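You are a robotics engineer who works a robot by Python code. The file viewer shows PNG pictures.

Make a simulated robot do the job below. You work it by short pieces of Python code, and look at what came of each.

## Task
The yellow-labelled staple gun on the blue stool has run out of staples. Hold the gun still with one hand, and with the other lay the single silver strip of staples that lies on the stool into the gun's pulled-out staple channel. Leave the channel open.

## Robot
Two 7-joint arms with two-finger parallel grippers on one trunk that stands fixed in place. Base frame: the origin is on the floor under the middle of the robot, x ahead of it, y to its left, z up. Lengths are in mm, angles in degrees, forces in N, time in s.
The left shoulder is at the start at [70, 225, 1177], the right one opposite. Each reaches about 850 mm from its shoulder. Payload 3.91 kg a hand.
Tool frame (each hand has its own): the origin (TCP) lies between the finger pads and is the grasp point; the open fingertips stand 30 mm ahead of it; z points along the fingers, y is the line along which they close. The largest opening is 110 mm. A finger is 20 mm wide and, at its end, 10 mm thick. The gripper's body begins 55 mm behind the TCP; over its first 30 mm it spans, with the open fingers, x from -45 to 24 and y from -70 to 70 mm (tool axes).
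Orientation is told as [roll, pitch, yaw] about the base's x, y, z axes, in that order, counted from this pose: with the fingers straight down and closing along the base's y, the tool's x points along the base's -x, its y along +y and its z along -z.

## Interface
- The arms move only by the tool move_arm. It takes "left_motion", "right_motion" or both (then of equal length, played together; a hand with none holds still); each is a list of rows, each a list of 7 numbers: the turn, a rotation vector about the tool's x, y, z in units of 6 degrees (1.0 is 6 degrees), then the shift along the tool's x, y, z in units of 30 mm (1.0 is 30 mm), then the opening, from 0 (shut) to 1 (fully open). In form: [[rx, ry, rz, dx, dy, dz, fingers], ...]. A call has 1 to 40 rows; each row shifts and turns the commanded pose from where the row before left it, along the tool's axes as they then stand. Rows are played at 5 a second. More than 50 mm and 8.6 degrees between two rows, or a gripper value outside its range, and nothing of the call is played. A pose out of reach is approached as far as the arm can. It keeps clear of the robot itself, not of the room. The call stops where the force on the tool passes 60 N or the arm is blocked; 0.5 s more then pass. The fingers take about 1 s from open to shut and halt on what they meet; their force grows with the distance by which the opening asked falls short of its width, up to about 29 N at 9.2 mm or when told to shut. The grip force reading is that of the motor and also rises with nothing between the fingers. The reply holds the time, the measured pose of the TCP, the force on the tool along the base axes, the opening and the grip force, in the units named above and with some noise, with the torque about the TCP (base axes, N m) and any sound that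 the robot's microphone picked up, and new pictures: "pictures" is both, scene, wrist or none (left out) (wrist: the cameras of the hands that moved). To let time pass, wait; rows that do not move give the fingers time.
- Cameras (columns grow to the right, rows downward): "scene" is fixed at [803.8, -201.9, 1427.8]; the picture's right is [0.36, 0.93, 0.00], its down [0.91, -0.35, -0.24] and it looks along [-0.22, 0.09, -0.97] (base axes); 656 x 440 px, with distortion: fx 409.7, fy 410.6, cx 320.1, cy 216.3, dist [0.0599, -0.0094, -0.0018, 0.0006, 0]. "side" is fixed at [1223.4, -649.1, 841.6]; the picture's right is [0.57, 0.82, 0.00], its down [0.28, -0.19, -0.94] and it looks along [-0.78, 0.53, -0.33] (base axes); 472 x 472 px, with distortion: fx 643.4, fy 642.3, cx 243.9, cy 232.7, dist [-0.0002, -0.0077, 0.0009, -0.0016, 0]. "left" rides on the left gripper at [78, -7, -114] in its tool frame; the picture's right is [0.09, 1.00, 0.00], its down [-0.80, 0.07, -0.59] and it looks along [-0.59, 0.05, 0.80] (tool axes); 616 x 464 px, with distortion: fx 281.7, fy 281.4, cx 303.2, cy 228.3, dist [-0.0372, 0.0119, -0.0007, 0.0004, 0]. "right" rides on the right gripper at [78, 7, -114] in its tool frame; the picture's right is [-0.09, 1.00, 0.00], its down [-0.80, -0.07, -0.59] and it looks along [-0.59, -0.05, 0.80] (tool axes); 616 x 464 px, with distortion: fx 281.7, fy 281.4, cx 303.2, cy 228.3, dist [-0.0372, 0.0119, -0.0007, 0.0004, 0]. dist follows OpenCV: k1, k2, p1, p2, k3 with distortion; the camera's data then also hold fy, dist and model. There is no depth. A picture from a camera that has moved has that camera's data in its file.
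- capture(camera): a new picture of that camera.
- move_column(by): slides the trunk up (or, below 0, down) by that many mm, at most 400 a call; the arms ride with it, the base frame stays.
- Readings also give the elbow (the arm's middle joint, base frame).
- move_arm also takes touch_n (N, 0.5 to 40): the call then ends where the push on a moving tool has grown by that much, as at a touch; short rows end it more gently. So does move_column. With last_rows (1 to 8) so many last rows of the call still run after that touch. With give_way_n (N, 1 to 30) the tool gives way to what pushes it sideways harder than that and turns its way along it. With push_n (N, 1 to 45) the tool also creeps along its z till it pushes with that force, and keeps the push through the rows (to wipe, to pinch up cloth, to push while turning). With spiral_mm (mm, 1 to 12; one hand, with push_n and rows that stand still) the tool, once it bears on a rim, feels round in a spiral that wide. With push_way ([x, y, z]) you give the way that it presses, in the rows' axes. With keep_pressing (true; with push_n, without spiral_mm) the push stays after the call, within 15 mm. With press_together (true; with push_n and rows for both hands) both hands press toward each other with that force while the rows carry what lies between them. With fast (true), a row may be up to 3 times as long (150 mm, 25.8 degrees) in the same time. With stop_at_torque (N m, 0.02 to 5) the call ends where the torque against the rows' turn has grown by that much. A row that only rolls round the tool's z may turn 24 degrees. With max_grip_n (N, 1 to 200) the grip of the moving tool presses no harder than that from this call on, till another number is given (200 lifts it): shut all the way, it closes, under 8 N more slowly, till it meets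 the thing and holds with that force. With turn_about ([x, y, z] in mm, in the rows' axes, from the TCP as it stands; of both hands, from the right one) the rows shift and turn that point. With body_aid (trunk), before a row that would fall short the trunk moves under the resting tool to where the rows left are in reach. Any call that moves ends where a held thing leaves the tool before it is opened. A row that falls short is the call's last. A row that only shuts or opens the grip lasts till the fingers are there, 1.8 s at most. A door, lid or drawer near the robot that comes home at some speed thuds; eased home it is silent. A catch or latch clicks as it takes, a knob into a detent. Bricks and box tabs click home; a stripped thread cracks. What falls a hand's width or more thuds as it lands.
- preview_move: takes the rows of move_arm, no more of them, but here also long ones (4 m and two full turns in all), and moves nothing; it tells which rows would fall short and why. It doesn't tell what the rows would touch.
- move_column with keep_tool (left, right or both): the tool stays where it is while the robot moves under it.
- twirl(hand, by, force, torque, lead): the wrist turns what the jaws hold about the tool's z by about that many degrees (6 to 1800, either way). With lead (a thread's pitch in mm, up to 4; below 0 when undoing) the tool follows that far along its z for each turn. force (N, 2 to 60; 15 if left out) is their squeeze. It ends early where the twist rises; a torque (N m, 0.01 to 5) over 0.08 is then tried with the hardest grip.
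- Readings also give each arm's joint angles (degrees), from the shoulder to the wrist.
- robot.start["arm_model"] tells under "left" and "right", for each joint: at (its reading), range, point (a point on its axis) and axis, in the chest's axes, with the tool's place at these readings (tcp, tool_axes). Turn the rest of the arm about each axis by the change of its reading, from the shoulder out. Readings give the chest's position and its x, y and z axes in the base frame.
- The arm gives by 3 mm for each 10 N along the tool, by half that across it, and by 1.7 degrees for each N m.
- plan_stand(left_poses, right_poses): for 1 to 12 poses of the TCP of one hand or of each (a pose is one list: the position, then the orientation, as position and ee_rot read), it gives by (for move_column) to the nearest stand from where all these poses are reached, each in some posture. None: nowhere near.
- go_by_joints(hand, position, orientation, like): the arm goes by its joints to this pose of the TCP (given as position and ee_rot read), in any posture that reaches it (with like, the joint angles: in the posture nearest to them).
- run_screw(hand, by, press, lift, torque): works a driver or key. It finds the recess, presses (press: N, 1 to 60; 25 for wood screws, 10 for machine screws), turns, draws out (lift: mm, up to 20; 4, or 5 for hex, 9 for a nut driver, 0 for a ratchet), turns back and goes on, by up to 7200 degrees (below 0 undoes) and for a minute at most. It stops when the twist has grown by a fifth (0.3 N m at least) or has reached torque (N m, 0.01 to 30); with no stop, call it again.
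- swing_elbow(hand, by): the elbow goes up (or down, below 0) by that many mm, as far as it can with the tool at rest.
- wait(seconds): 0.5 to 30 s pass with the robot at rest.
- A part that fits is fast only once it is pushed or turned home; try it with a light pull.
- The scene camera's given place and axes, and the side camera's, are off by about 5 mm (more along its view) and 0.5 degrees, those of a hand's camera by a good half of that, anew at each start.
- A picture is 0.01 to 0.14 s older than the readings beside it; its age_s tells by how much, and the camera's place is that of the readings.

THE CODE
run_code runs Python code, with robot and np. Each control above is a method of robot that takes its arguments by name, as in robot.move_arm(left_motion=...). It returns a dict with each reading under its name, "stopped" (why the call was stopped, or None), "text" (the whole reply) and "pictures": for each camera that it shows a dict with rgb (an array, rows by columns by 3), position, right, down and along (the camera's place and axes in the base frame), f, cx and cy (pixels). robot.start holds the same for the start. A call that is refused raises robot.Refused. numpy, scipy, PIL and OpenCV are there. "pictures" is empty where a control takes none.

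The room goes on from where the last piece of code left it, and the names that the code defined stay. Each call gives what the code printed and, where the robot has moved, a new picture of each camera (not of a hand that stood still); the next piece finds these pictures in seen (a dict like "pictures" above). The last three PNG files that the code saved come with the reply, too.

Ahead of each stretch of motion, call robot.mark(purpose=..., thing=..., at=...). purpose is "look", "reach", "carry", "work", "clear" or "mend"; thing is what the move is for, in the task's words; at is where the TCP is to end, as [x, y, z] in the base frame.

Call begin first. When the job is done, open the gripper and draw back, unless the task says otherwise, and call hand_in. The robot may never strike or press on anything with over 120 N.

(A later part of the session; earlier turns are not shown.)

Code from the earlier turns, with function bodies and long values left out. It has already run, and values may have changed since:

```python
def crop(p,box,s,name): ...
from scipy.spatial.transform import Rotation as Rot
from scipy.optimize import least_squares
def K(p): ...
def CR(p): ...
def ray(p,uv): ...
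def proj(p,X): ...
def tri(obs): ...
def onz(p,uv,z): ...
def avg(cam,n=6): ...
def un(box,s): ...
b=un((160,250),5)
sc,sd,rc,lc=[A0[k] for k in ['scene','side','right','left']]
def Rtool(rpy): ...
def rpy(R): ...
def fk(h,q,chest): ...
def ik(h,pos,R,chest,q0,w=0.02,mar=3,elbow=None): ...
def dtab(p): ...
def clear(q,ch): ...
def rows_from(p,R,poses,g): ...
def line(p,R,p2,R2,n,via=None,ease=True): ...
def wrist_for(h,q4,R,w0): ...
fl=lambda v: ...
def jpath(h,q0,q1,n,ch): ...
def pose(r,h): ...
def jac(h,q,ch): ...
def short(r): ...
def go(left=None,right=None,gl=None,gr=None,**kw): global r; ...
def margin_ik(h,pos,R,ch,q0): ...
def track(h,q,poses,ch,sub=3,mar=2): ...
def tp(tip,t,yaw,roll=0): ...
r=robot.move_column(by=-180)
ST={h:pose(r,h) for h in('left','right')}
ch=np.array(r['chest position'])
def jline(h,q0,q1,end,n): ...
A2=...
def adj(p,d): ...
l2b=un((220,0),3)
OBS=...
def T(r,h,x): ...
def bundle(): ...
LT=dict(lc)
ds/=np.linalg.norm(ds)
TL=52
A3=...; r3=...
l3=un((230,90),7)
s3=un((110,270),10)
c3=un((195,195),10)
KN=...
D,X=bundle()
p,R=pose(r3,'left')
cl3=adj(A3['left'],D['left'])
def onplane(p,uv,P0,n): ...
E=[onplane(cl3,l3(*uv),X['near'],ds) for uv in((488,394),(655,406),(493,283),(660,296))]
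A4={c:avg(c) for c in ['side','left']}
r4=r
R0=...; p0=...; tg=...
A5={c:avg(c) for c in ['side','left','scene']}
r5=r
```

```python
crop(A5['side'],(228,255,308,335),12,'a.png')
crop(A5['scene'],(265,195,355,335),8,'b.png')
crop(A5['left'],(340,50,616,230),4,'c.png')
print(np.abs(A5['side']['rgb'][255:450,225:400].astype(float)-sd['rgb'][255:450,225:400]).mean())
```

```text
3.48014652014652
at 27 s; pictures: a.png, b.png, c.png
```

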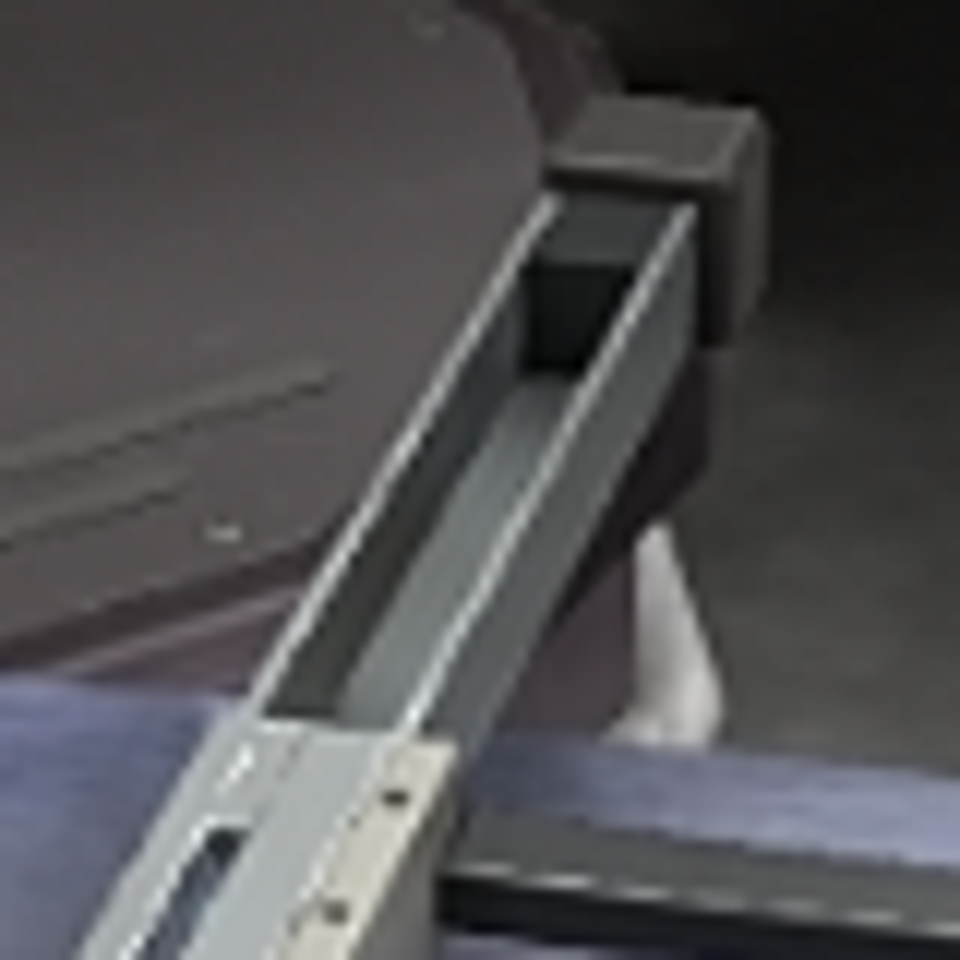

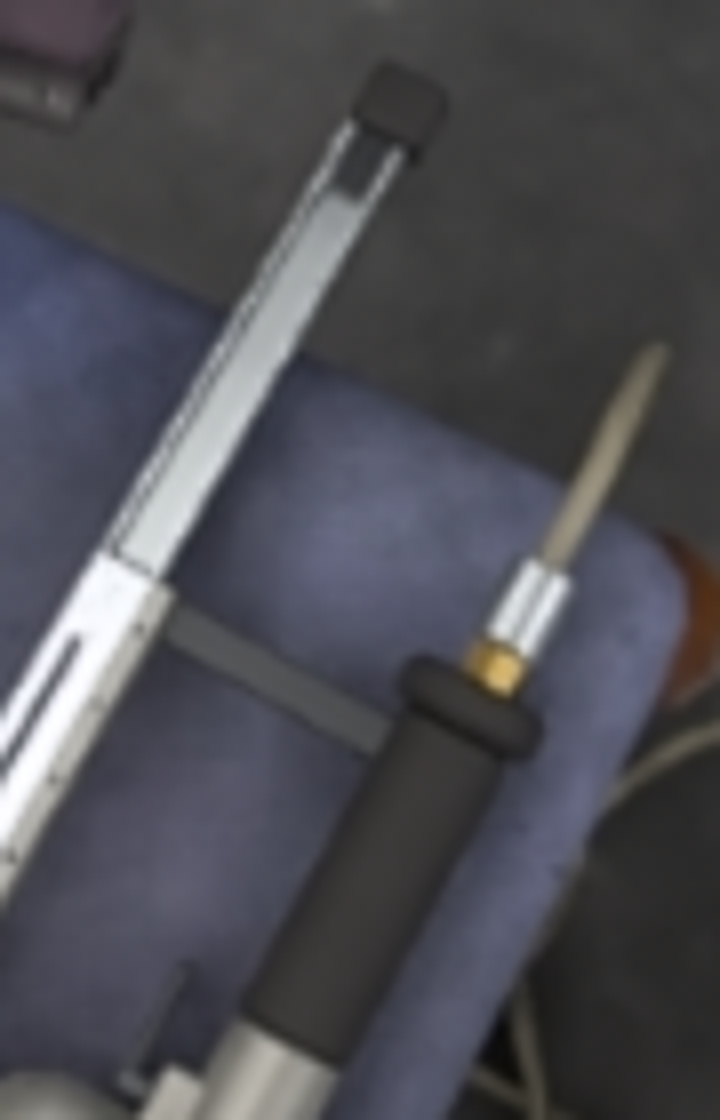

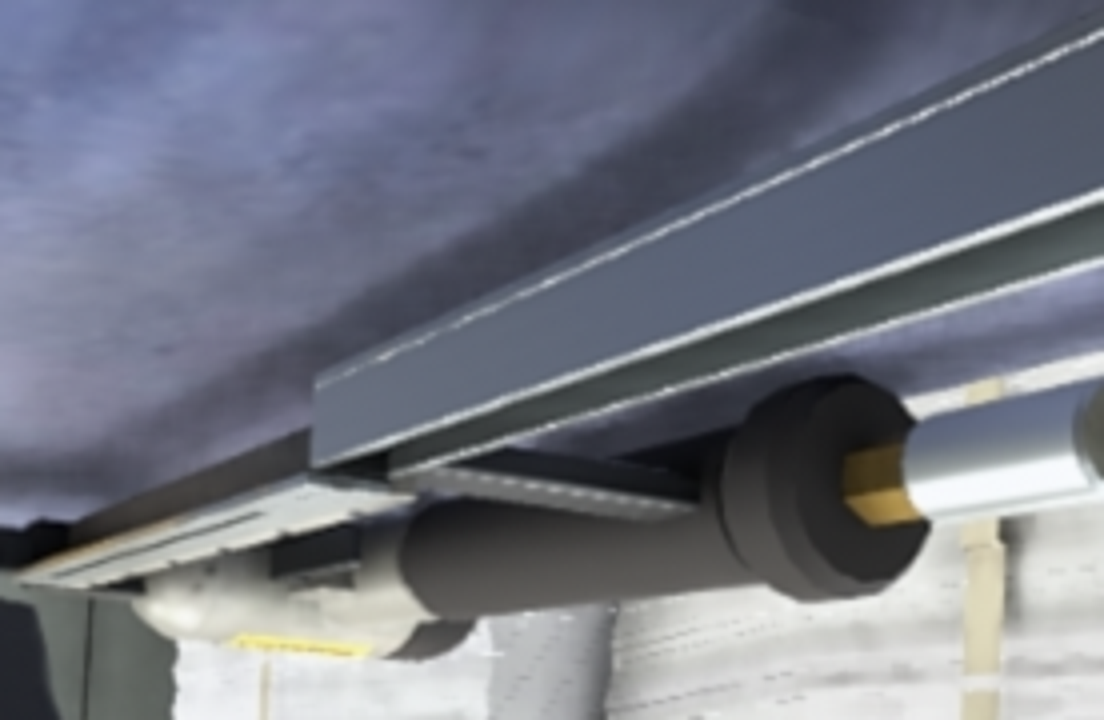

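```python
for A in(A4,A5):
    for k in A:A[k]['n']=k
SC=adj(sc,D['scene']);SD=adj(sd,D['side']);L5=adj(A5['left'],D['left']);L2_=adj(A2['left'],D['left'])
s5=un((228,255),12);c5=un((265,195),8);l5=un((340,50),4)
def dline(p,uv,A,B):
    o,d=ray(p,uv);n=np.cross(A-o,B-o);n/=np.linalg.norm(n);return (d@n)*p['f']
def gun(x): return x[:3],Rot.from_euler('xyz',x[3:6],degrees=True).as_matrix()   # x forward (to nose), y toward handle
def f(x):
    O,Rg=gun(x);hw,Lc,Lb,dep,xm,zm=x[6:];W=lambda *a:O+Rg@np.array(a,float);e=[]
    for p,cv,uvs,sy,w in((SD,s5,[(548,203),(262,692)],-1,2),(SD,s5,[(685,210),(410,722)],1,2),(SC,c5,[(347,125),(105,548)],-1,2),(SC,c5,[(400,155),(160,575)],1,2),
        (L5,l5,[(312,465),(1104,193)],-1,.7),(L5,l5,[(390,478),(1104,258)],1,.7),(L2_,l2b,[(452,590),(838,443)],-1,.7),(L2_,l2b,[(470,608),(800,495)],1,.7)):
        for uv in uvs:e.append(w*dline(p,cv(*uv),W(0,sy*hw,0),W(-Lc,sy*hw,0)))
    for p,uv,P,w in((SD,s5(552,196),W(-Lc,-hw,0),2),(SD,s5(688,204),W(-Lc,hw,0),2),(SC,c5(349,121),W(-Lc,-hw,0),2),(SC,c5(403,150),W(-Lc,hw,0),2),
        (L5,l5(312,465),W(0,-hw,0),.7),(L5,l5(390,478),W(0,hw,0),.7),(SD,s5(581,265),W(-Lc+Lb,0,-.5),2),(SD,s5(530,370),W(-Lc+Lb,-6,-dep),2),(SC,c5(345,195),W(-Lc+Lb,0,-dep),1)):
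        e+=list(w*(proj(p,P)[0]-uv))
    for p,cv,uvs in((SD,s5,[(232,714),(458,742)]),(SC,c5,[(100,552),(175,592)])):
        for uv in uvs:e.append(2*dline(p,cv(*uv),W(xm,-10,zm),W(xm,10,zm)))
    e.append((zm-1.5));e.append(x[3]/3)
    return np.array(e)
s=least_squares(f,[664,-247,490,0,0,-49,7.5,144,18,14,0,1.5]);print(s.x,np.sqrt(np.mean(s.fun**2)),s.fun.round(1));gx=s.x;O,Rg=gun(gx)
toG=lambda P:Rg.T@(np.array(P)-O);frG=lambda *a:O+Rg@np.array(a,float)
def fh(x):
    A,B=frG(10,x[0],x[1]),frG(90,x[2],x[3]);e=[]
    for p,uv in [(SC,c5(*u)) for u in((243,1005),(398,725),(350,1058),(500,775))]+[(SD,b(*u)) for u in((770,595),(823,420),(942,630),(980,460))]+[(L5,l5(*u)) for u in((460,617),(740,586))]:
        o,d=ray(p,uv);n=np.cross(d,B-A);n/=np.linalg.norm(n);e.append(abs((o-A)@n)-x[4])
    return e
s=least_squares(fh,[100,-10,100,-10,17]);print(s.x,s.fun);hx=s.x
print('trigger',toG(X['trig']),'brace',[toG(onz(SC,c5(*u),484)) for u in((380,752),(395,722))])
p,R=pose(r4,'left');sN=R.T@(X['near']-p);sF=R.T@(X['far']-p);print(sN,sF)
s5b=un((130,245),10);c5b=un((205,195),10);l4=un((260,130),10)
Xf=tri([(SD,s5b(411,622)),(SC,c5b(303,715)),(L5,l4(405,714))]);p,R=pose(r5,'left');print(Xf,R.T@(Xf[0]-p))
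```

```text
[ 662.58 -248.99  488.26    0.19    0.12  -49.94    8.28  145.98   18.1    14.06   -0.77    3.29] 0.5767206054786603 [ 0.6  0.5 -0.3 -0.2 -0.6 -0.2  0.7  0.7 -0.5 -0.4 -0.2 -0.9  0.2  0.3  0.1 -0.9 -0.7  0.  -0.2  1.   0.9 -0.1 -0.4 -0.8  0.4  0.5 -0.2  0.3  0.4
  0.3  0.2 -0.   0.5  0.3 -0.7 -0.5  0.8  0.3  1.8  0.1]
[104.77  -8.33 104.77  -8.95  17.18] [-0.69 -1.18 -0.61 -1.08  0.78  1.17  0.75  1.01 -0.06 -0.08]
trigger [86.76 70.04 -1.47] brace [array([10.16, 88.15, -4.53]), array([ 0.81, 87.8 , -4.54])]
[23.27 -0.45  1.13] [-45.86  -0.21  89.43]
(array([ 631.29, -342.25,  516.39]), [array([-0.4,  0.1]), array([-0.1, -0.1]), array([0.7, 0.1])]) [-45.65  -0.55  90.85]
at 27 s; pictures: none, as the robot has not moved
```

```python
YG=-49.94
def grasp(ro,pt,d,xg=50):
    R=Rtool([ro,0,YG])@Rot.from_euler('y',pt,degrees=True).as_matrix()
    return frG(xg,104.8,-8.6)-(30-d)*R[:,2],R
RL=Rtool([0,-TL,YG])
def lpose(xc,y,zb,tilt=0):
    # strip centre at gun x=xc, its underside zb above the wall tops
    R=Rtool([0,-TL+tilt,YG]);return frG(xc,y,zb+8)-R@((sN+sF)/2),R
qR=np.array(r5['right_joint angles']);qL=np.array(r5['left_joint angles'])
wait=lpose(-76,-12,20)
for ro,pt,d in((22,-12,5),(20,-15,6),(18,-18,6),(15,-20,7),(20,-20,5)):
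    g=grasp(ro,pt,d);pg=(g[0]-42*g[1][:,2],g[1])
    low=min((g[0]+g[1]@[sx*10,-33,30])[2] for sx in(1,-1))
    LR=line(*ST['right'],*pg,12,via=pg[0]+[-25,-60,45]);LL=line(*ST['left'],*wait,8)+[wait]*4
    LR2=line(*pg,*g,4);LL2=line(*wait,*lpose(-64,0,0),4)
    q=track('right',qR,LR+LR2,ch)[-1]
    print(ro,pt,d,'low',round(low,1),q.round(0),fk('right',q,ch)[2][3:6].round(0).tolist(),'cam',toG(g[0]+g[1]@[78,7,-114]).round(0),robot.preview_move(left_motion=rows_from(*ST['left'],LL+LL2,0),right_motion=rows_from(*ST['right'],LR+LR2,.45))['text'][:300])
q=track('left',qL,LL+LL2,ch);print(q[8].round(0),fk('left',q[8],ch)[2][3:6].round(0))
```

```text
22 -12 5 low 461.1 [ 90.  10. -43.  11. -69. -39. 126.] [[367.0, -262.0, 692.0], [651.0, -286.0, 719.0], [686.0, -236.0, 675.0]] cam [-55.  67. 105.] every row is in reach
20 -15 6 low 460.7 [ 89.  10. -45.  14. -69. -41. 129.] [[368.0, -261.0, 687.0], [651.0, -272.0, 720.0], [685.0, -223.0, 674.0]] cam [-61.  73. 100.] every row is in reach
18 -18 6 low 461.3 [ 89.   9. -49.  16. -69. -42. 132.] [[368.0, -257.0, 686.0], [652.0, -256.0, 722.0], [684.0, -210.0, 673.0]] cam [-67.  79.  95.] every row is in reach
15 -20 7 low 461.7 [ 92.   4. -52.   7. -67. -43. 129.] [[369.0, -232.0, 701.0], [654.0, -241.0, 724.0], [689.0, -197.0, 673.0]] cam [-70.  85.  92.] every row is in reach
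20 -20 5 low 461.0 [ 84.  13. -44.  29. -70. -48. 136.] [[364.0, -281.0, 659.0], [644.0, -260.0, 714.0], [675.0, -208.0, 670.0]] cam [-71.  76.  91.] every row is in reach
[ 68.   7. -57.  84. -58. -35.  85.] [[352. 244. 575.]
 [481.  15. 687.]
 [481. -51. 652.]]
at 27 s; pictures: scene, side
```

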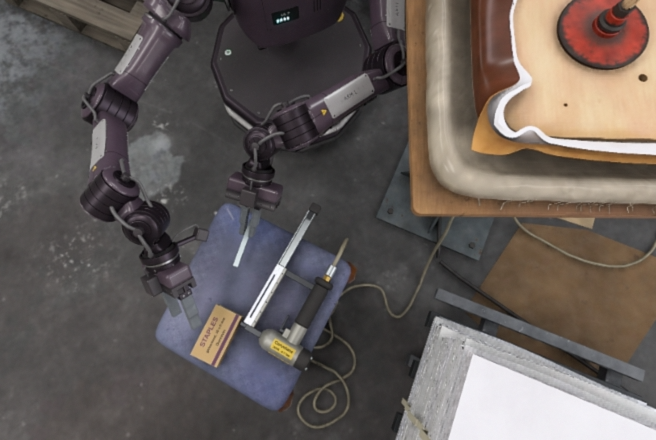

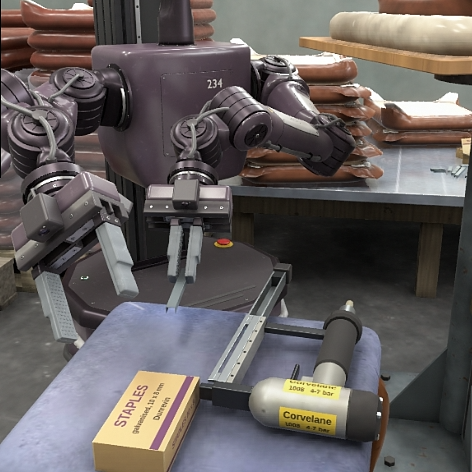

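```python
g=grasp(20,-20,5,48);pg=(g[0]-38*g[1][:,2],g[1])
LR=line(*ST['right'],*pg,14,via=pg[0]+[0,-70,45]);LL=line(*ST['left'],*wait,8)+[wait]*6
for (p,R) in LR[6:]: print(toG(p+R@[10,-38,30]).round(0),toG(p+R@[90,7,-114]).round(0))
pv=robot.preview_move(left_motion=rows_from(*ST['left'],LL,0),right_motion=rows_from(*ST['right'],LR,.45))['text'];print(pv)
if pv=='every row is in reach':
    robot.mark(purpose='reach',thing='staple gun',at=fl(pg[0]))
    go(left=LL,gl=0.0,right=LR,gr=np.linspace(0.62,0.43,14))
    A6={c:avg(c) for c in ['side','left','scene','right']};r6=r
    crop(A6['left'],(230,60,400,220),6,'a.png')
    crop(A6['side'],(230,260,400,430),6,'b.png')
    crop(A6['right'],(200,60,420,270),5,'c.png')
```

```text
[97. -5. 37.] [-44. -14. 134.]
[83. 11. 33.] [-55.   4. 133.]
[70. 24. 28.] [-65.  20. 132.]
[58. 35. 22.] [-74.  33. 130.]
[48. 44. 17.] [-82.  45. 128.]
[39. 51. 12.] [-89.  54. 125.]
[32. 56.  8.] [-94.  61. 123.]
[27. 60.  4.] [-97.  65. 121.]
every row is in reach
t 30.7 stopped None
left position=[579.0, -165.0, 535.0] ee_rot=[0.0, -51.7, -50.0] ft_force=[0.7, 0.0, 0.0] finger_gap=10.2 grasp_force=12.6 joint angles=[68.4, 7.1, -57.1, 84.3, -58.5, -35.5, 85.0] elbow=[351.4, 244.2, 575.8]
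right position=[743.1, -213.6, 537.3] ee_rot=[21.2, -18.5, -57.1] ft_force=[0.1, 0.4, -0.3] finger_gap=46.4 grasp_force=0.1 joint angles=[83.1, 15.1, -37.6, 37.5, -80.7, -54.2, 144.3] elbow=[362.5, -289.6, 656.0]
chest position: [4.7, -0.1, 677.8]
at 31 s; pictures: scene, right, left, side, a.png, b.png, c.png
```

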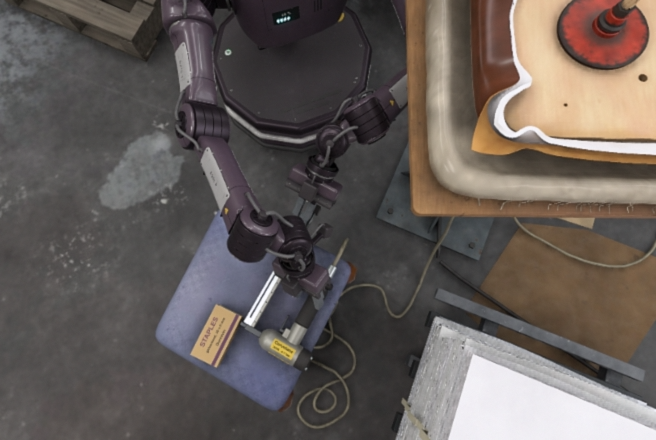

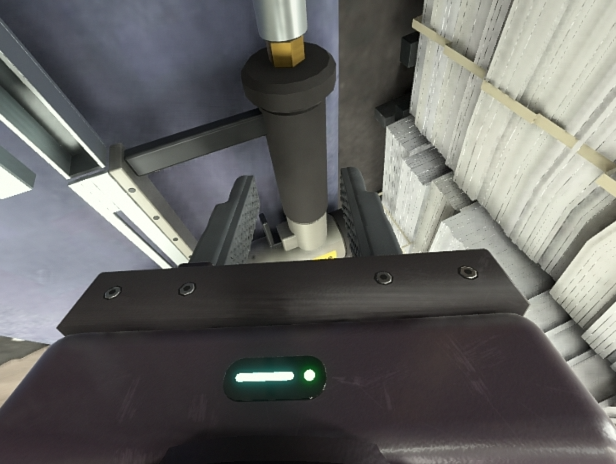

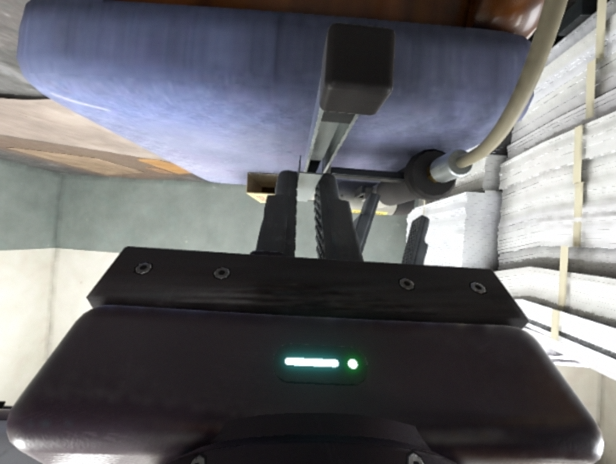

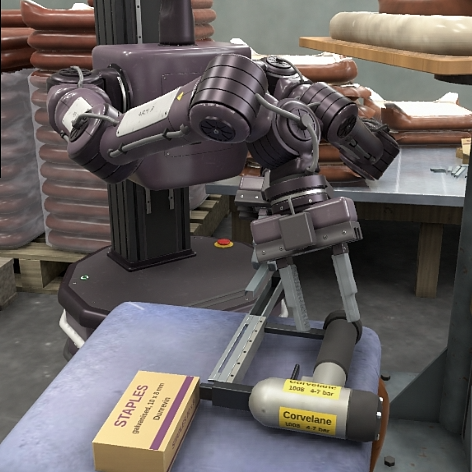

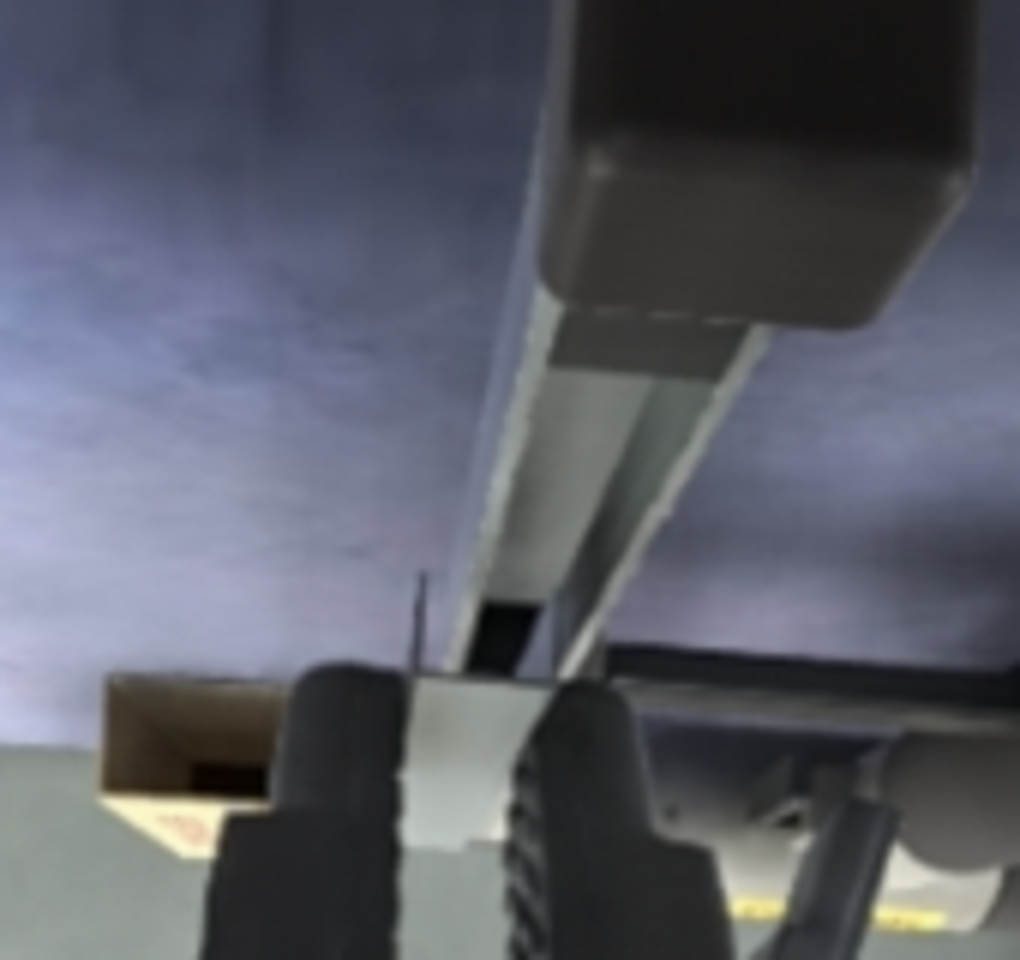

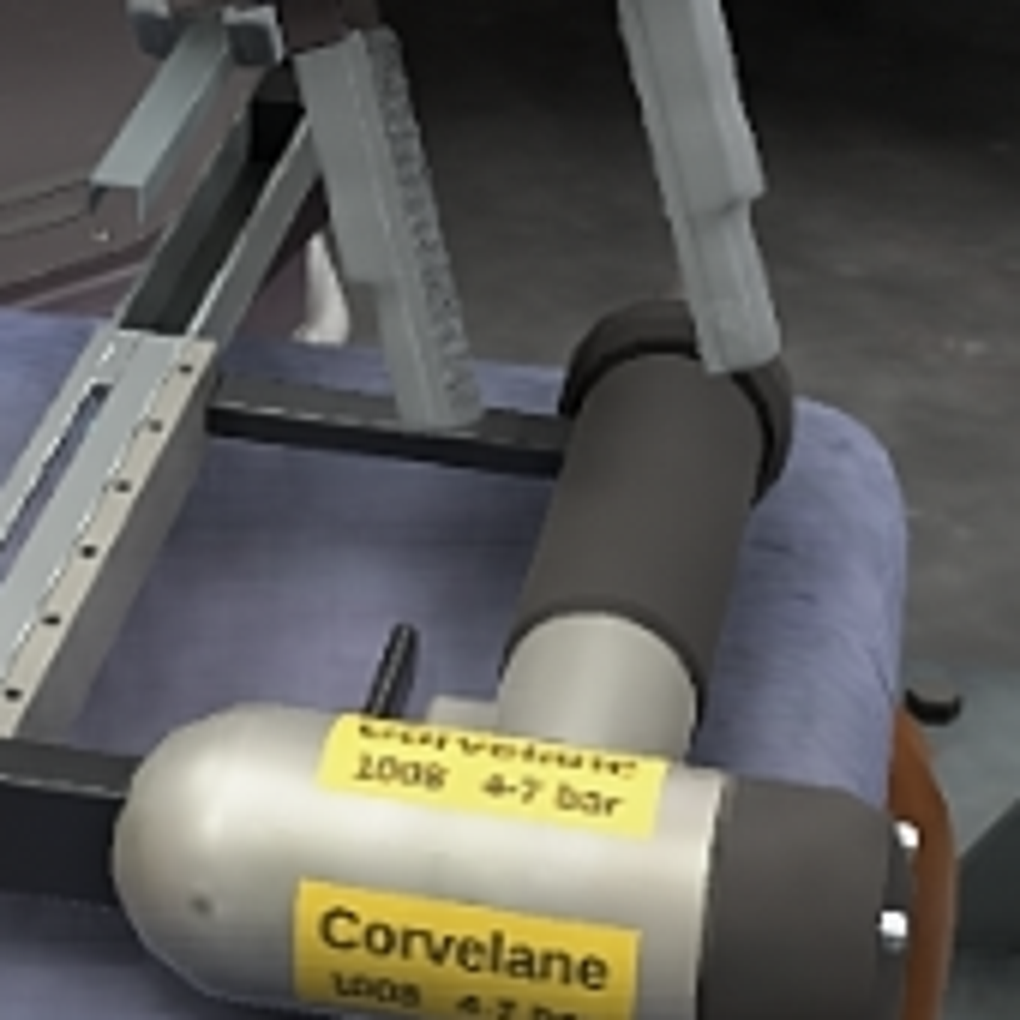

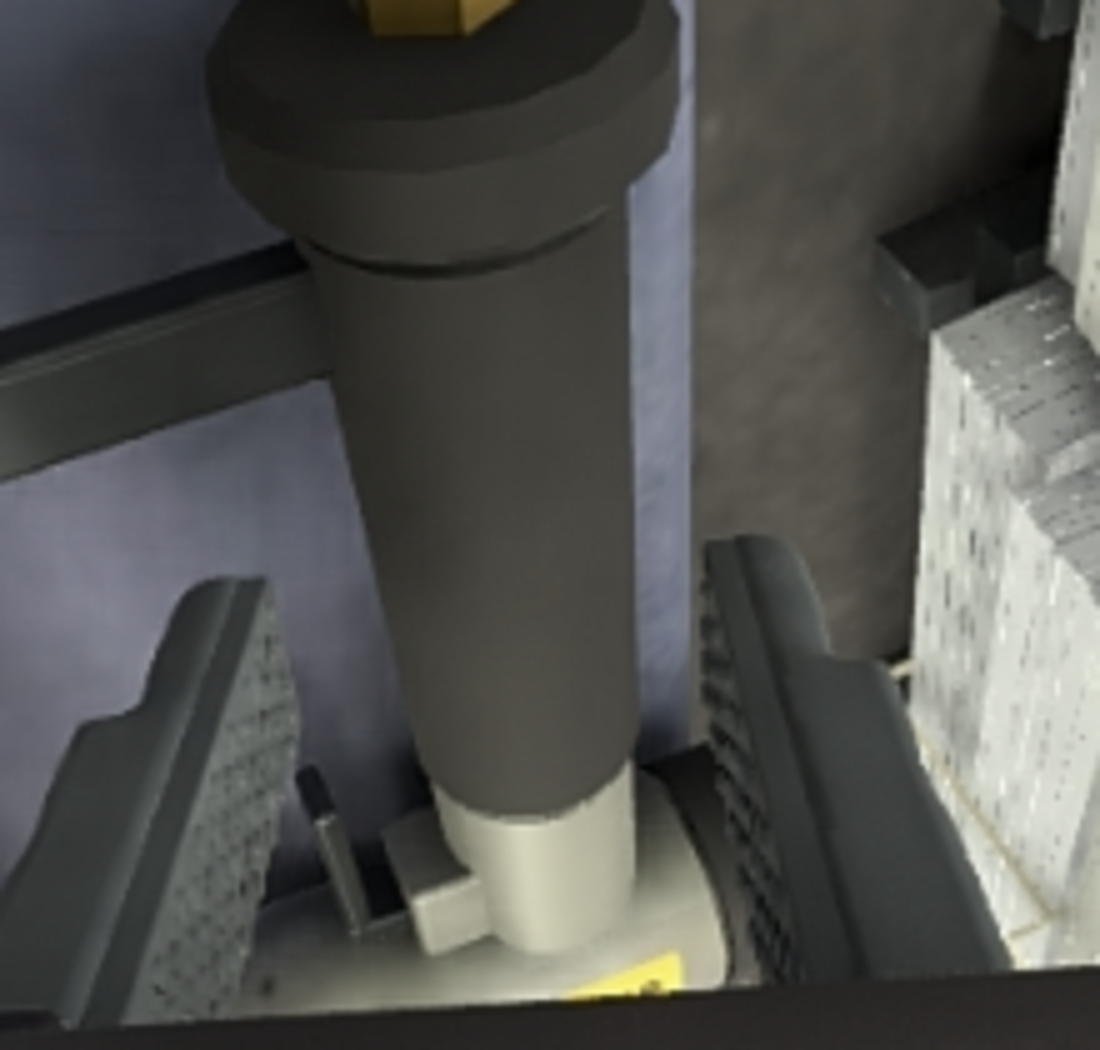

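```python
for k in A6:A6[k]['n']=k
RT=dict(LT);RT['position']=np.array([78.2,6.85,-114.2]);RT['right']=np.array([-.0872,.9962,0]);RT['down']=np.array([-.8015,-.0701,-.5939]);RT['along']=np.array([-.5916,-.0518,.8046])
r6c=un((200,60),5);sg=np.array([2,2,2.5,.25,.25,.25])
def fc(d):
    return np.r_[(d-D['right'])/sg,(proj(adj(RT,d),[[10,-23.2,30],[10,23.2,30]])-[r6c(266,577),r6c(706,541)]).ravel()/.4]
s=least_squares(fc,D['right']);print(s.x,s.fun);DR=s.x;RTa=adj(RT,DR)
def world(camT,p,R):
    q=dict(camT);q['position']=p+R@camT['position']
    for k in('right','down','along'):q[k]=R@camT[k]
    return q
print('cmd',ST['right'][0],rpy(ST['right'][1]),ST['left'][0])
R6=world(RTa,*ST['right'])
def fh(x):
    A,B=frG(10,x[0],x[1]),frG(90,x[0],x[1]);e=[]
    for u in((335,390),(420,755),(630,200),(637,740)):
        o,d=ray(R6,r6c(*u));n=np.cross(d,B-A);n/=np.linalg.norm(n);e.append(abs((o-A)@n)-x[2])
    e.append((x[1]+8.6)*.2)
    return e
s=least_squares(fh,[104.8,-8.6,17]);print(s.x,s.fun)
p,R=ST['right'];H=frG(48,s.x[0],s.x[1]);print('handle in tool',R.T@(H-p))
print('model pts',proj(R6,[frG(0,-8.3,0),frG(0,8.3,0)]))
crop(A6['right'],(0,100,160,230),6,'a.png')
```

```text
[ 2.17 -0.56  7.93 -0.07  0.19  0.03] [ 0.64 -0.5   3.31 -0.    0.26  0.14  0.96 -0.2  -0.88  0.14]
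cmd [ 744.33 -214.79  535.53] [ 21.17 -18.75 -57.04] [ 577.26 -165.81  535.35]
[105.49  -8.59  17.08] [ 0.12 -0.12  0.05 -0.05  0.  ]
handle in tool [ 0.08  0.65 63.21]
model pts [[ 56.44 177.89]
 [ 94.6  165.67]]
at 31 s; pictures: a.png
```

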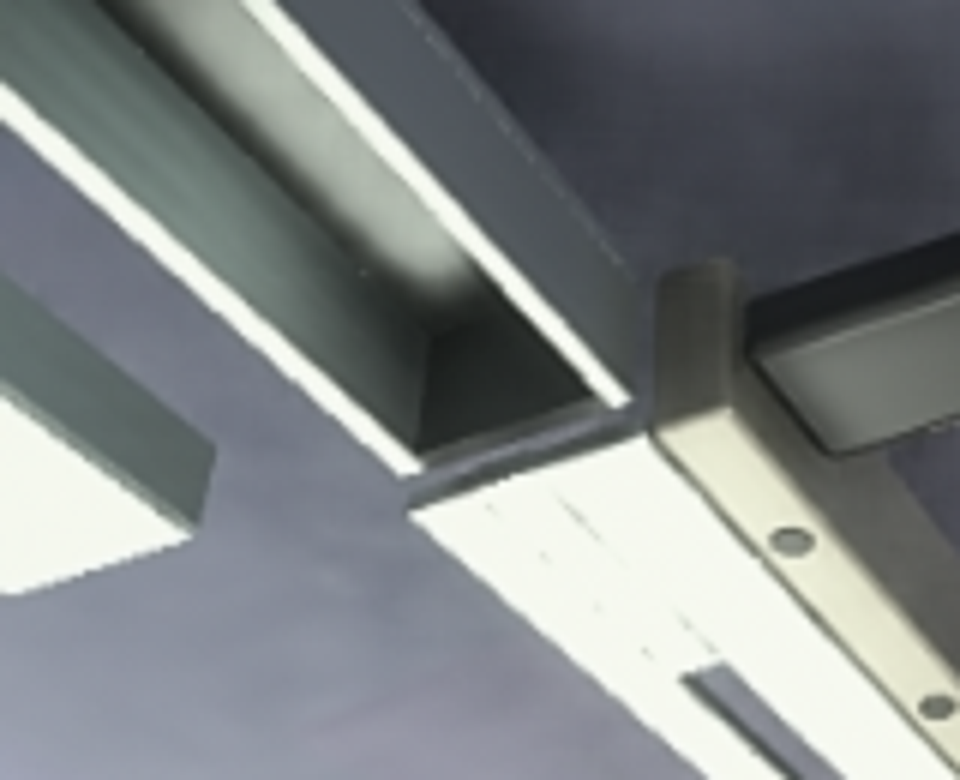

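```python
p0,R0=ST['right'];tg=p0+R0@[0,0.6,39]
robot.mark(purpose='reach',thing='staple gun',at=fl(tg))
go(right=line(p0,R0,tg,R0,6),gr=0.42,touch_n=5)
if r['stopped'] is None:
    robot.mark(purpose='work',thing='staple gun',at=fl(tg))
    go(right=[ST['right']],gr=0.0,max_grip_n=22)
A7={c:avg(c) for c in ['side','left','scene','right']};r7=r
for k in A7:A7[k]['n']=k
crop(A7['left'],(280,70,400,190),8,'a.png')
crop(A7['side'],(230,260,400,430),6,'b.png')
crop(A7['right'],(0,120,400,340),3,'c.png')
```

```text
t 33.1 stopped None
left position=[579.1, -165.0, 535.0] ee_rot=[0.0, -51.7, -50.0] ft_force=[0.6, 0.2, 0.3] finger_gap=10.2 grasp_force=12.2 joint angles=[68.4, 7.1, -57.1, 84.3, -58.5, -35.5, 85.0] elbow=[351.4, 244.2, 575.8]
right position=[763.4, -215.6, 503.1] ee_rot=[21.2, -18.5, -57.1] ft_force=[0.3, 0.2, -0.4] finger_gap=46.4 grasp_force=0.0 joint angles=[81.9, 13.9, -40.0, 32.0, -71.0, -51.7, 135.8] elbow=[362.5, -283.2, 647.0]
chest position: [4.8, -0.1, 677.8]
t 34.1 stopped None
left position=[579.3, -164.8, 534.8] ee_rot=[0.0, -51.7, -50.0] ft_force=[-0.8, 0.6, -0.8] finger_gap=10.2 grasp_force=12.0 joint angles=[68.4, 7.1, -57.1, 84.3, -58.5, -35.5, 85.0] elbow=[351.4, 244.2, 575.8]
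right position=[763.3, -215.9, 503.1] ee_rot=[21.3, -18.6, -57.0] ft_force=[2.8, 0.2, -0.8] finger_gap=35.2 grasp_force=20.5 joint angles=[81.9, 14.0, -39.9, 32.0, -71.2, -51.6, 135.8] elbow=[366.4, -287.4, 652.8]
chest position: [5.0, -0.1, 677.8]
at 34 s; pictures: scene, right, side, a.png, b.png, c.png
```

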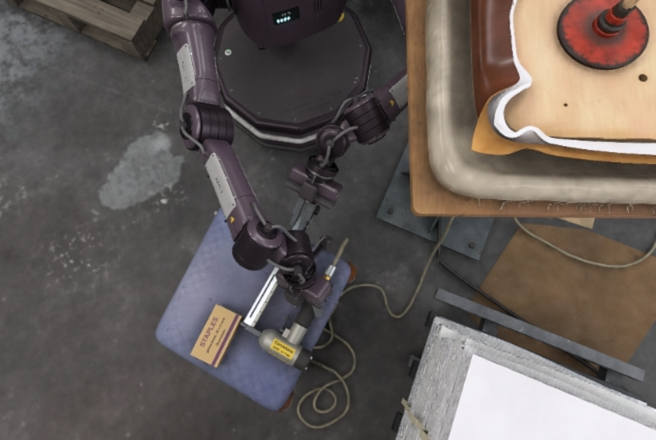

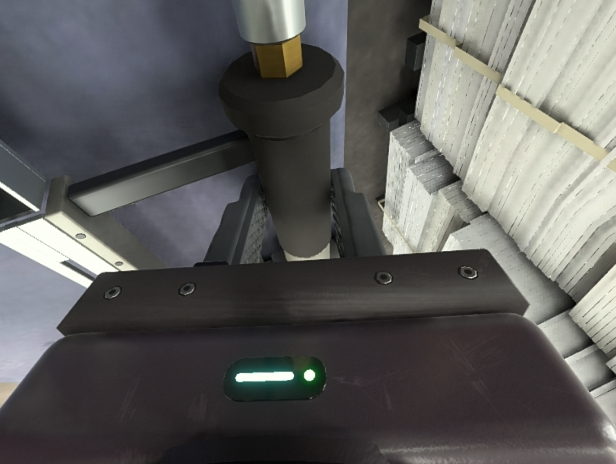

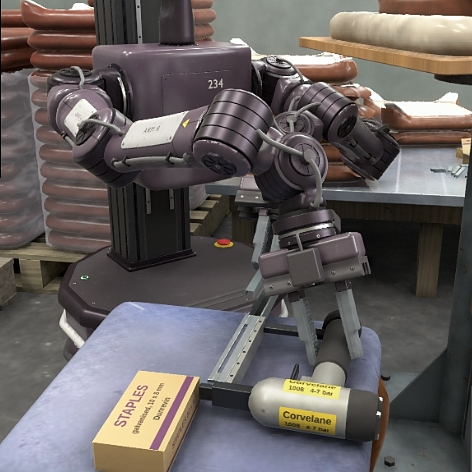

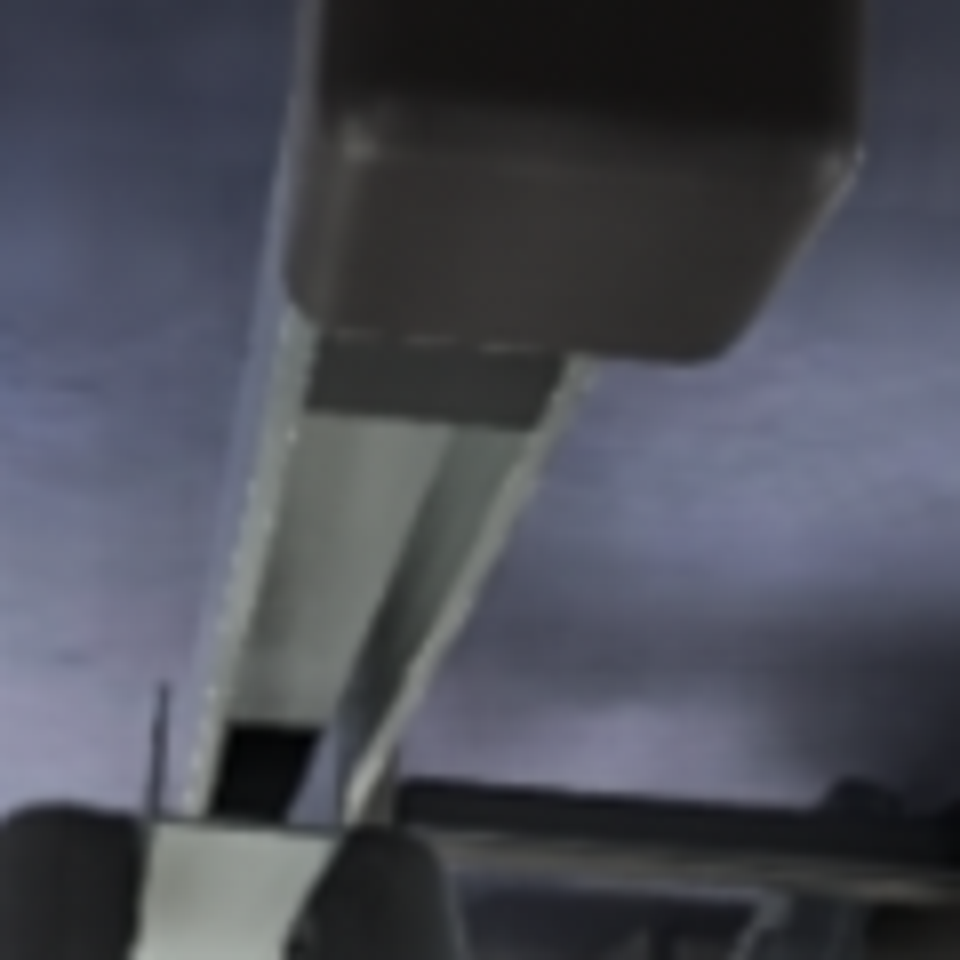

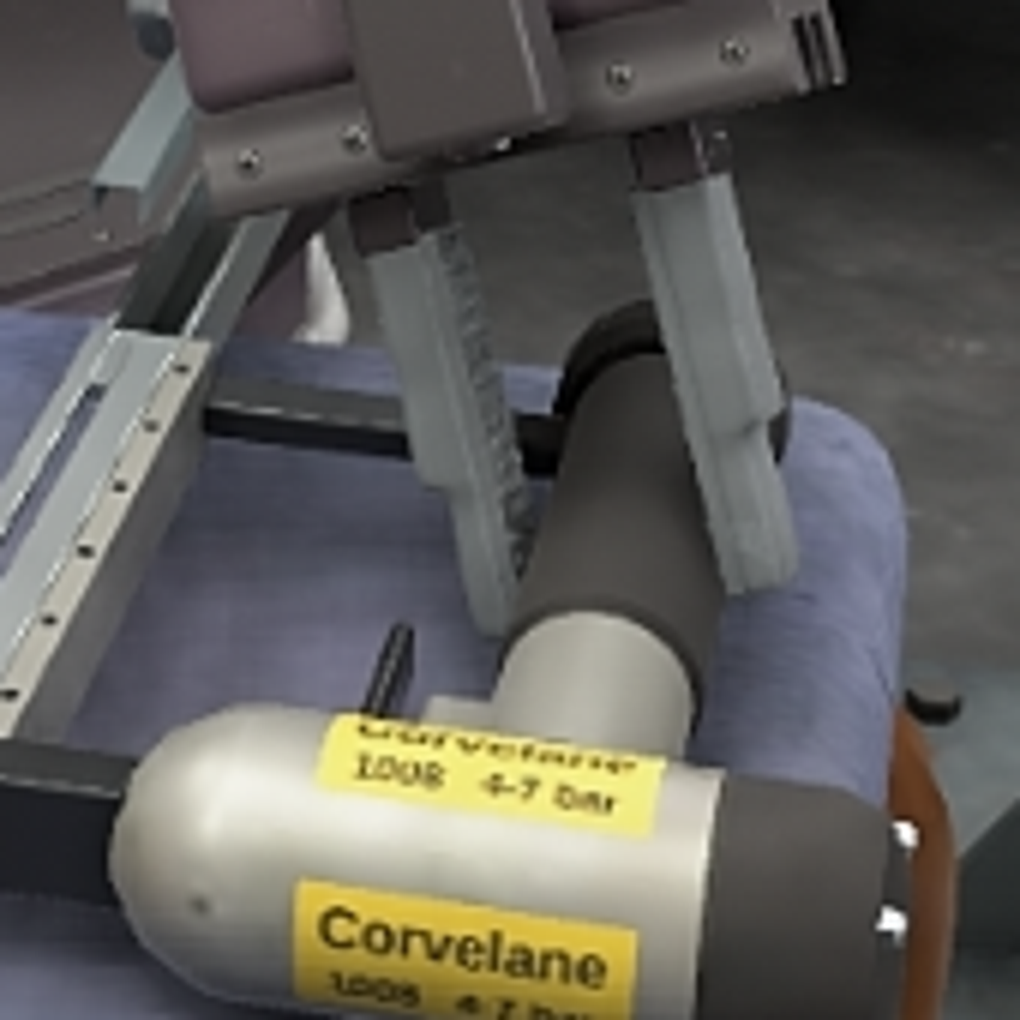

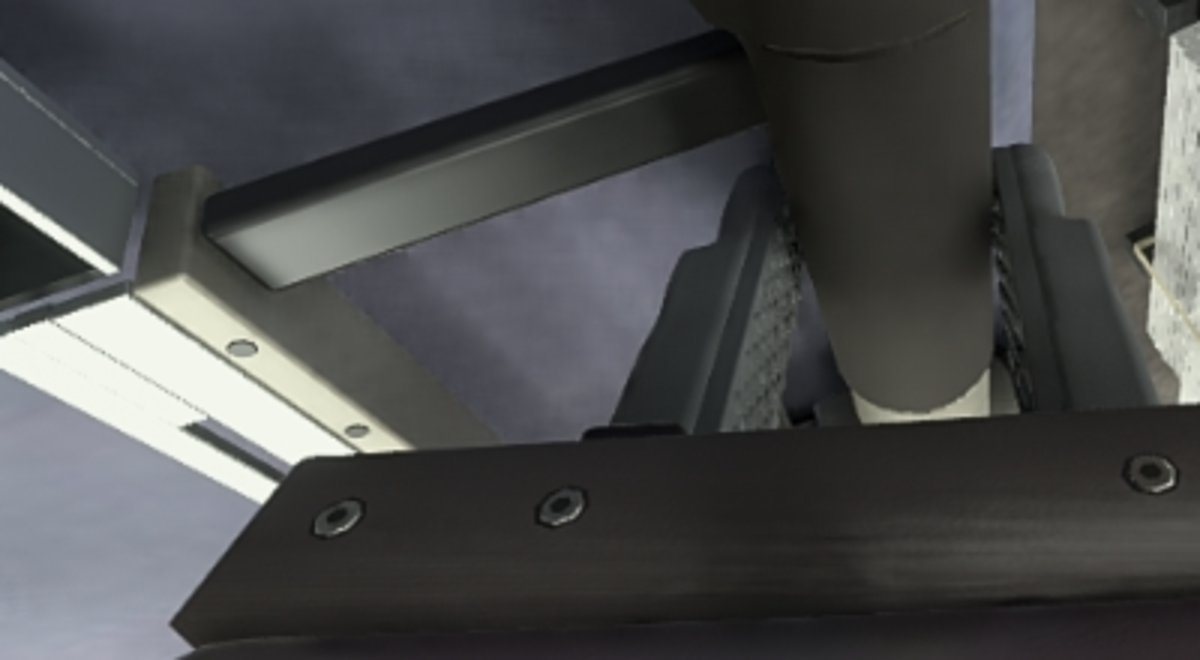

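```python
ra=un((0,100),6);l7=un((280,70),8);l6=un((230,60),6);s6=un((230,260),6)
LTa=adj(LT,D['left'])
print('strip check',proj(LTa,[sN,sF]),l4(512,430),l4(405,714))
def cam_in_gun(camT,p,R,d):
    R2=Rot.from_rotvec(np.radians(d[3:])).as_matrix()@Rg.T@R;return toG(p)+d[:3],R2
RT0=adj(RT,D['right'])
def f(x):
    dL,dR=x[:6],x[6:12];hw,xb,xf,dN,dF,dn_y,df_y,dn_z,df_z=x[12:21];e=[]
    pL,RLg=cam_in_gun(LTa,*pose(r6,'left'),dL);pR,RRg=cam_in_gun(RT0,*pose(r6,'right'),dR)
    CL,CRr=world(LTa,pL,RLg),world(RT0,pR,RRg);CS=world(SD,-Rg.T@O,Rg.T);V=lambda *a:np.array(a,float)
    N=pL+RLg@sN+[dN,dn_y,dn_z];F=pL+RLg@sF+[dF,df_y,df_z]
    for p,cv,uvs,sy in((CL,l6,[(541,340),(456,660)],-1),(CL,l6,[(752,340),(570,668)],1),(CRr,ra,[(0,101)],-1),(CRr,ra,[(258,0)],1)):
        for uv in uvs:e.append(2*dline(p,cv(*uv),V(0,sy*hw,0),V(-100,sy*hw,0)))
    for p,uv,P,w in((CL,l6(632,374),V(xb,0,-.3),2),(CRr,ra(411,471),V(0,-hw,0),1.5),(CRr,ra(620,404),V(0,hw,0),1.5),(CRr,ra(499,428),V(xf,0,-.3),1),
        (CRr,ra(194,537),F+[0,5.4,0],1.5),(CRr,ra(10,595),F+[0,-5.4,0],1),(CRr,ra(216,455),F+[0,5.4,-8],1),
        (CL,l6(486,681),N,2),(CL,l6(424,847),F,1),(CS,s6(115,185),F,2),(CS,s5(581,265),V(xb,0,-.3),2),(CL,l6(525,603),V(xf,0,-14),.3)):
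        e+=list(w*(proj(p,P)[0]-uv))
    e+=list(dL/[2,2,2,.4,.4,.4])+list(dR/[3,3,3,.5,.5,.5])+[(hw-8.1)/.3,dN/1.2,(dF-dN)/.7,dn_y,df_y,dn_z,df_z]
    global res_;res_=(N,F,pL+RLg@[10,0,30]);return np.array(e)
s=least_squares(f,np.r_[np.zeros(12),8.1,-128,-2,np.zeros(6)]);f(s.x);print(s.x,s.fun.round(1));print('near,far,padcorner',res_)
x6=s.x
pL,RLg=cam_in_gun(LTa,*pose(r6,'left'),x6[:6]);CL=world(LTa,pL,RLg)
print('state6',[onz(CL,l6(*u),0) for u in((549,366),(716,382))])
print('state7',[onz(CL,l7(*u),0) for u in((305,409),(530,431),(283,450),(198,800),(529,450),(361,805))])
```

```text
strip check [[310.34 173.43]
 [300.37 202.26]] [310.75 172.55] [300.05 200.95]
[  -0.15    0.1    -0.56    0.03   -0.24   -0.02    2.64    2.7    -1.2     0.14   -0.13    0.24    7.96 -125.27   -1.39    0.99    1.37    0.15
   -0.09   -0.37   -0.47] [ 0.9  0.  -1.2 -0.2 -0.5  1.  -0.1 -0.7  0.2  0.3 -0.3  0.4  0.8 -0.8  0.5 -0.  -0.7  0.3  0.  -0.9 -0.   0.1 -0.   1.1 -0.4  0.  -0.4  1.6 -0.9
  0.2 -0.1  0.  -0.3  0.1 -0.6 -0.1  0.9  0.9 -0.4  0.3 -0.3  0.5 -0.5  0.8  0.5  0.1 -0.1 -0.4 -0.5]
near,far,padcorner (array([-130.75,  -10.  ,   26.55]), array([-18.23, -10.17,  26.68]), array([-100.82,   -9.76,   19.63]))
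state6 [array([-125.62,   -6.6 ,    0.  ]), array([-125.68,    6.71,    0.  ])]
state7 [array([-125.12,   -8.17,    0.  ]), array([-125.11,    5.33,    0.  ]), array([-118.59,   -8.87,    0.  ]), array([-23.23,  -8.99,   0.  ]), array([-122.28,    5.84,    0.  ]), array([-27.31,   7.62,   0.  ])]
at 34 s; pictures: none, as the robot has not moved
```

```python
def about(P,pt_tool,dw,rot):
    p,R=P;c_=p+R@np.array(pt_tool,float);R2=rot@R
    return c_+dw-R2@np.array(pt_tool,float),R2
hv=about(ST['left'],(sN+sF)/2,Rg@[11.0,9.1,-14.3],Rot.from_euler('z',0.5,degrees=True).as_matrix())
robot.mark(purpose='carry',thing='strip of staples',at=fl(hv[0]))
go(left=line(*ST['left'],*hv,5,via=hv[0]+Rg@[-3,-2,10]),gl=0.0)
A8={c:avg(c) for c in ['side','left','right']};r8=r
crop(A8['left'],(265,110,365,210),10,'a.png')
crop(A8['side'],(228,260,308,340),12,'b.png')
crop(A8['right'],(0,140,120,260),7,'c.png')
```

```text
t 36.3 stopped None
left position=[592.4, -168.7, 522.1] ee_rot=[0.4, -52.1, -49.9] ft_force=[-0.4, 0.6, 0.1] finger_gap=10.2 grasp_force=11.9 joint angles=[67.8, 6.6, -58.5, 81.3, -54.5, -34.8, 81.4] elbow=[350.7, 240.3, 573.4]
right position=[763.4, -215.8, 503.1] ee_rot=[21.3, -18.6, -57.0] ft_force=[-1.6, 0.7, -0.4] finger_gap=35.2 grasp_force=20.4 joint angles=[82.0, 13.8, -39.9, 31.7, -71.0, -51.6, 135.6] elbow=[362.3, -281.5, 651.5]
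chest position: [4.7, -0.1, 677.8]
at 36 s; pictures: scene, left, side, a.png, b.png, c.png
```

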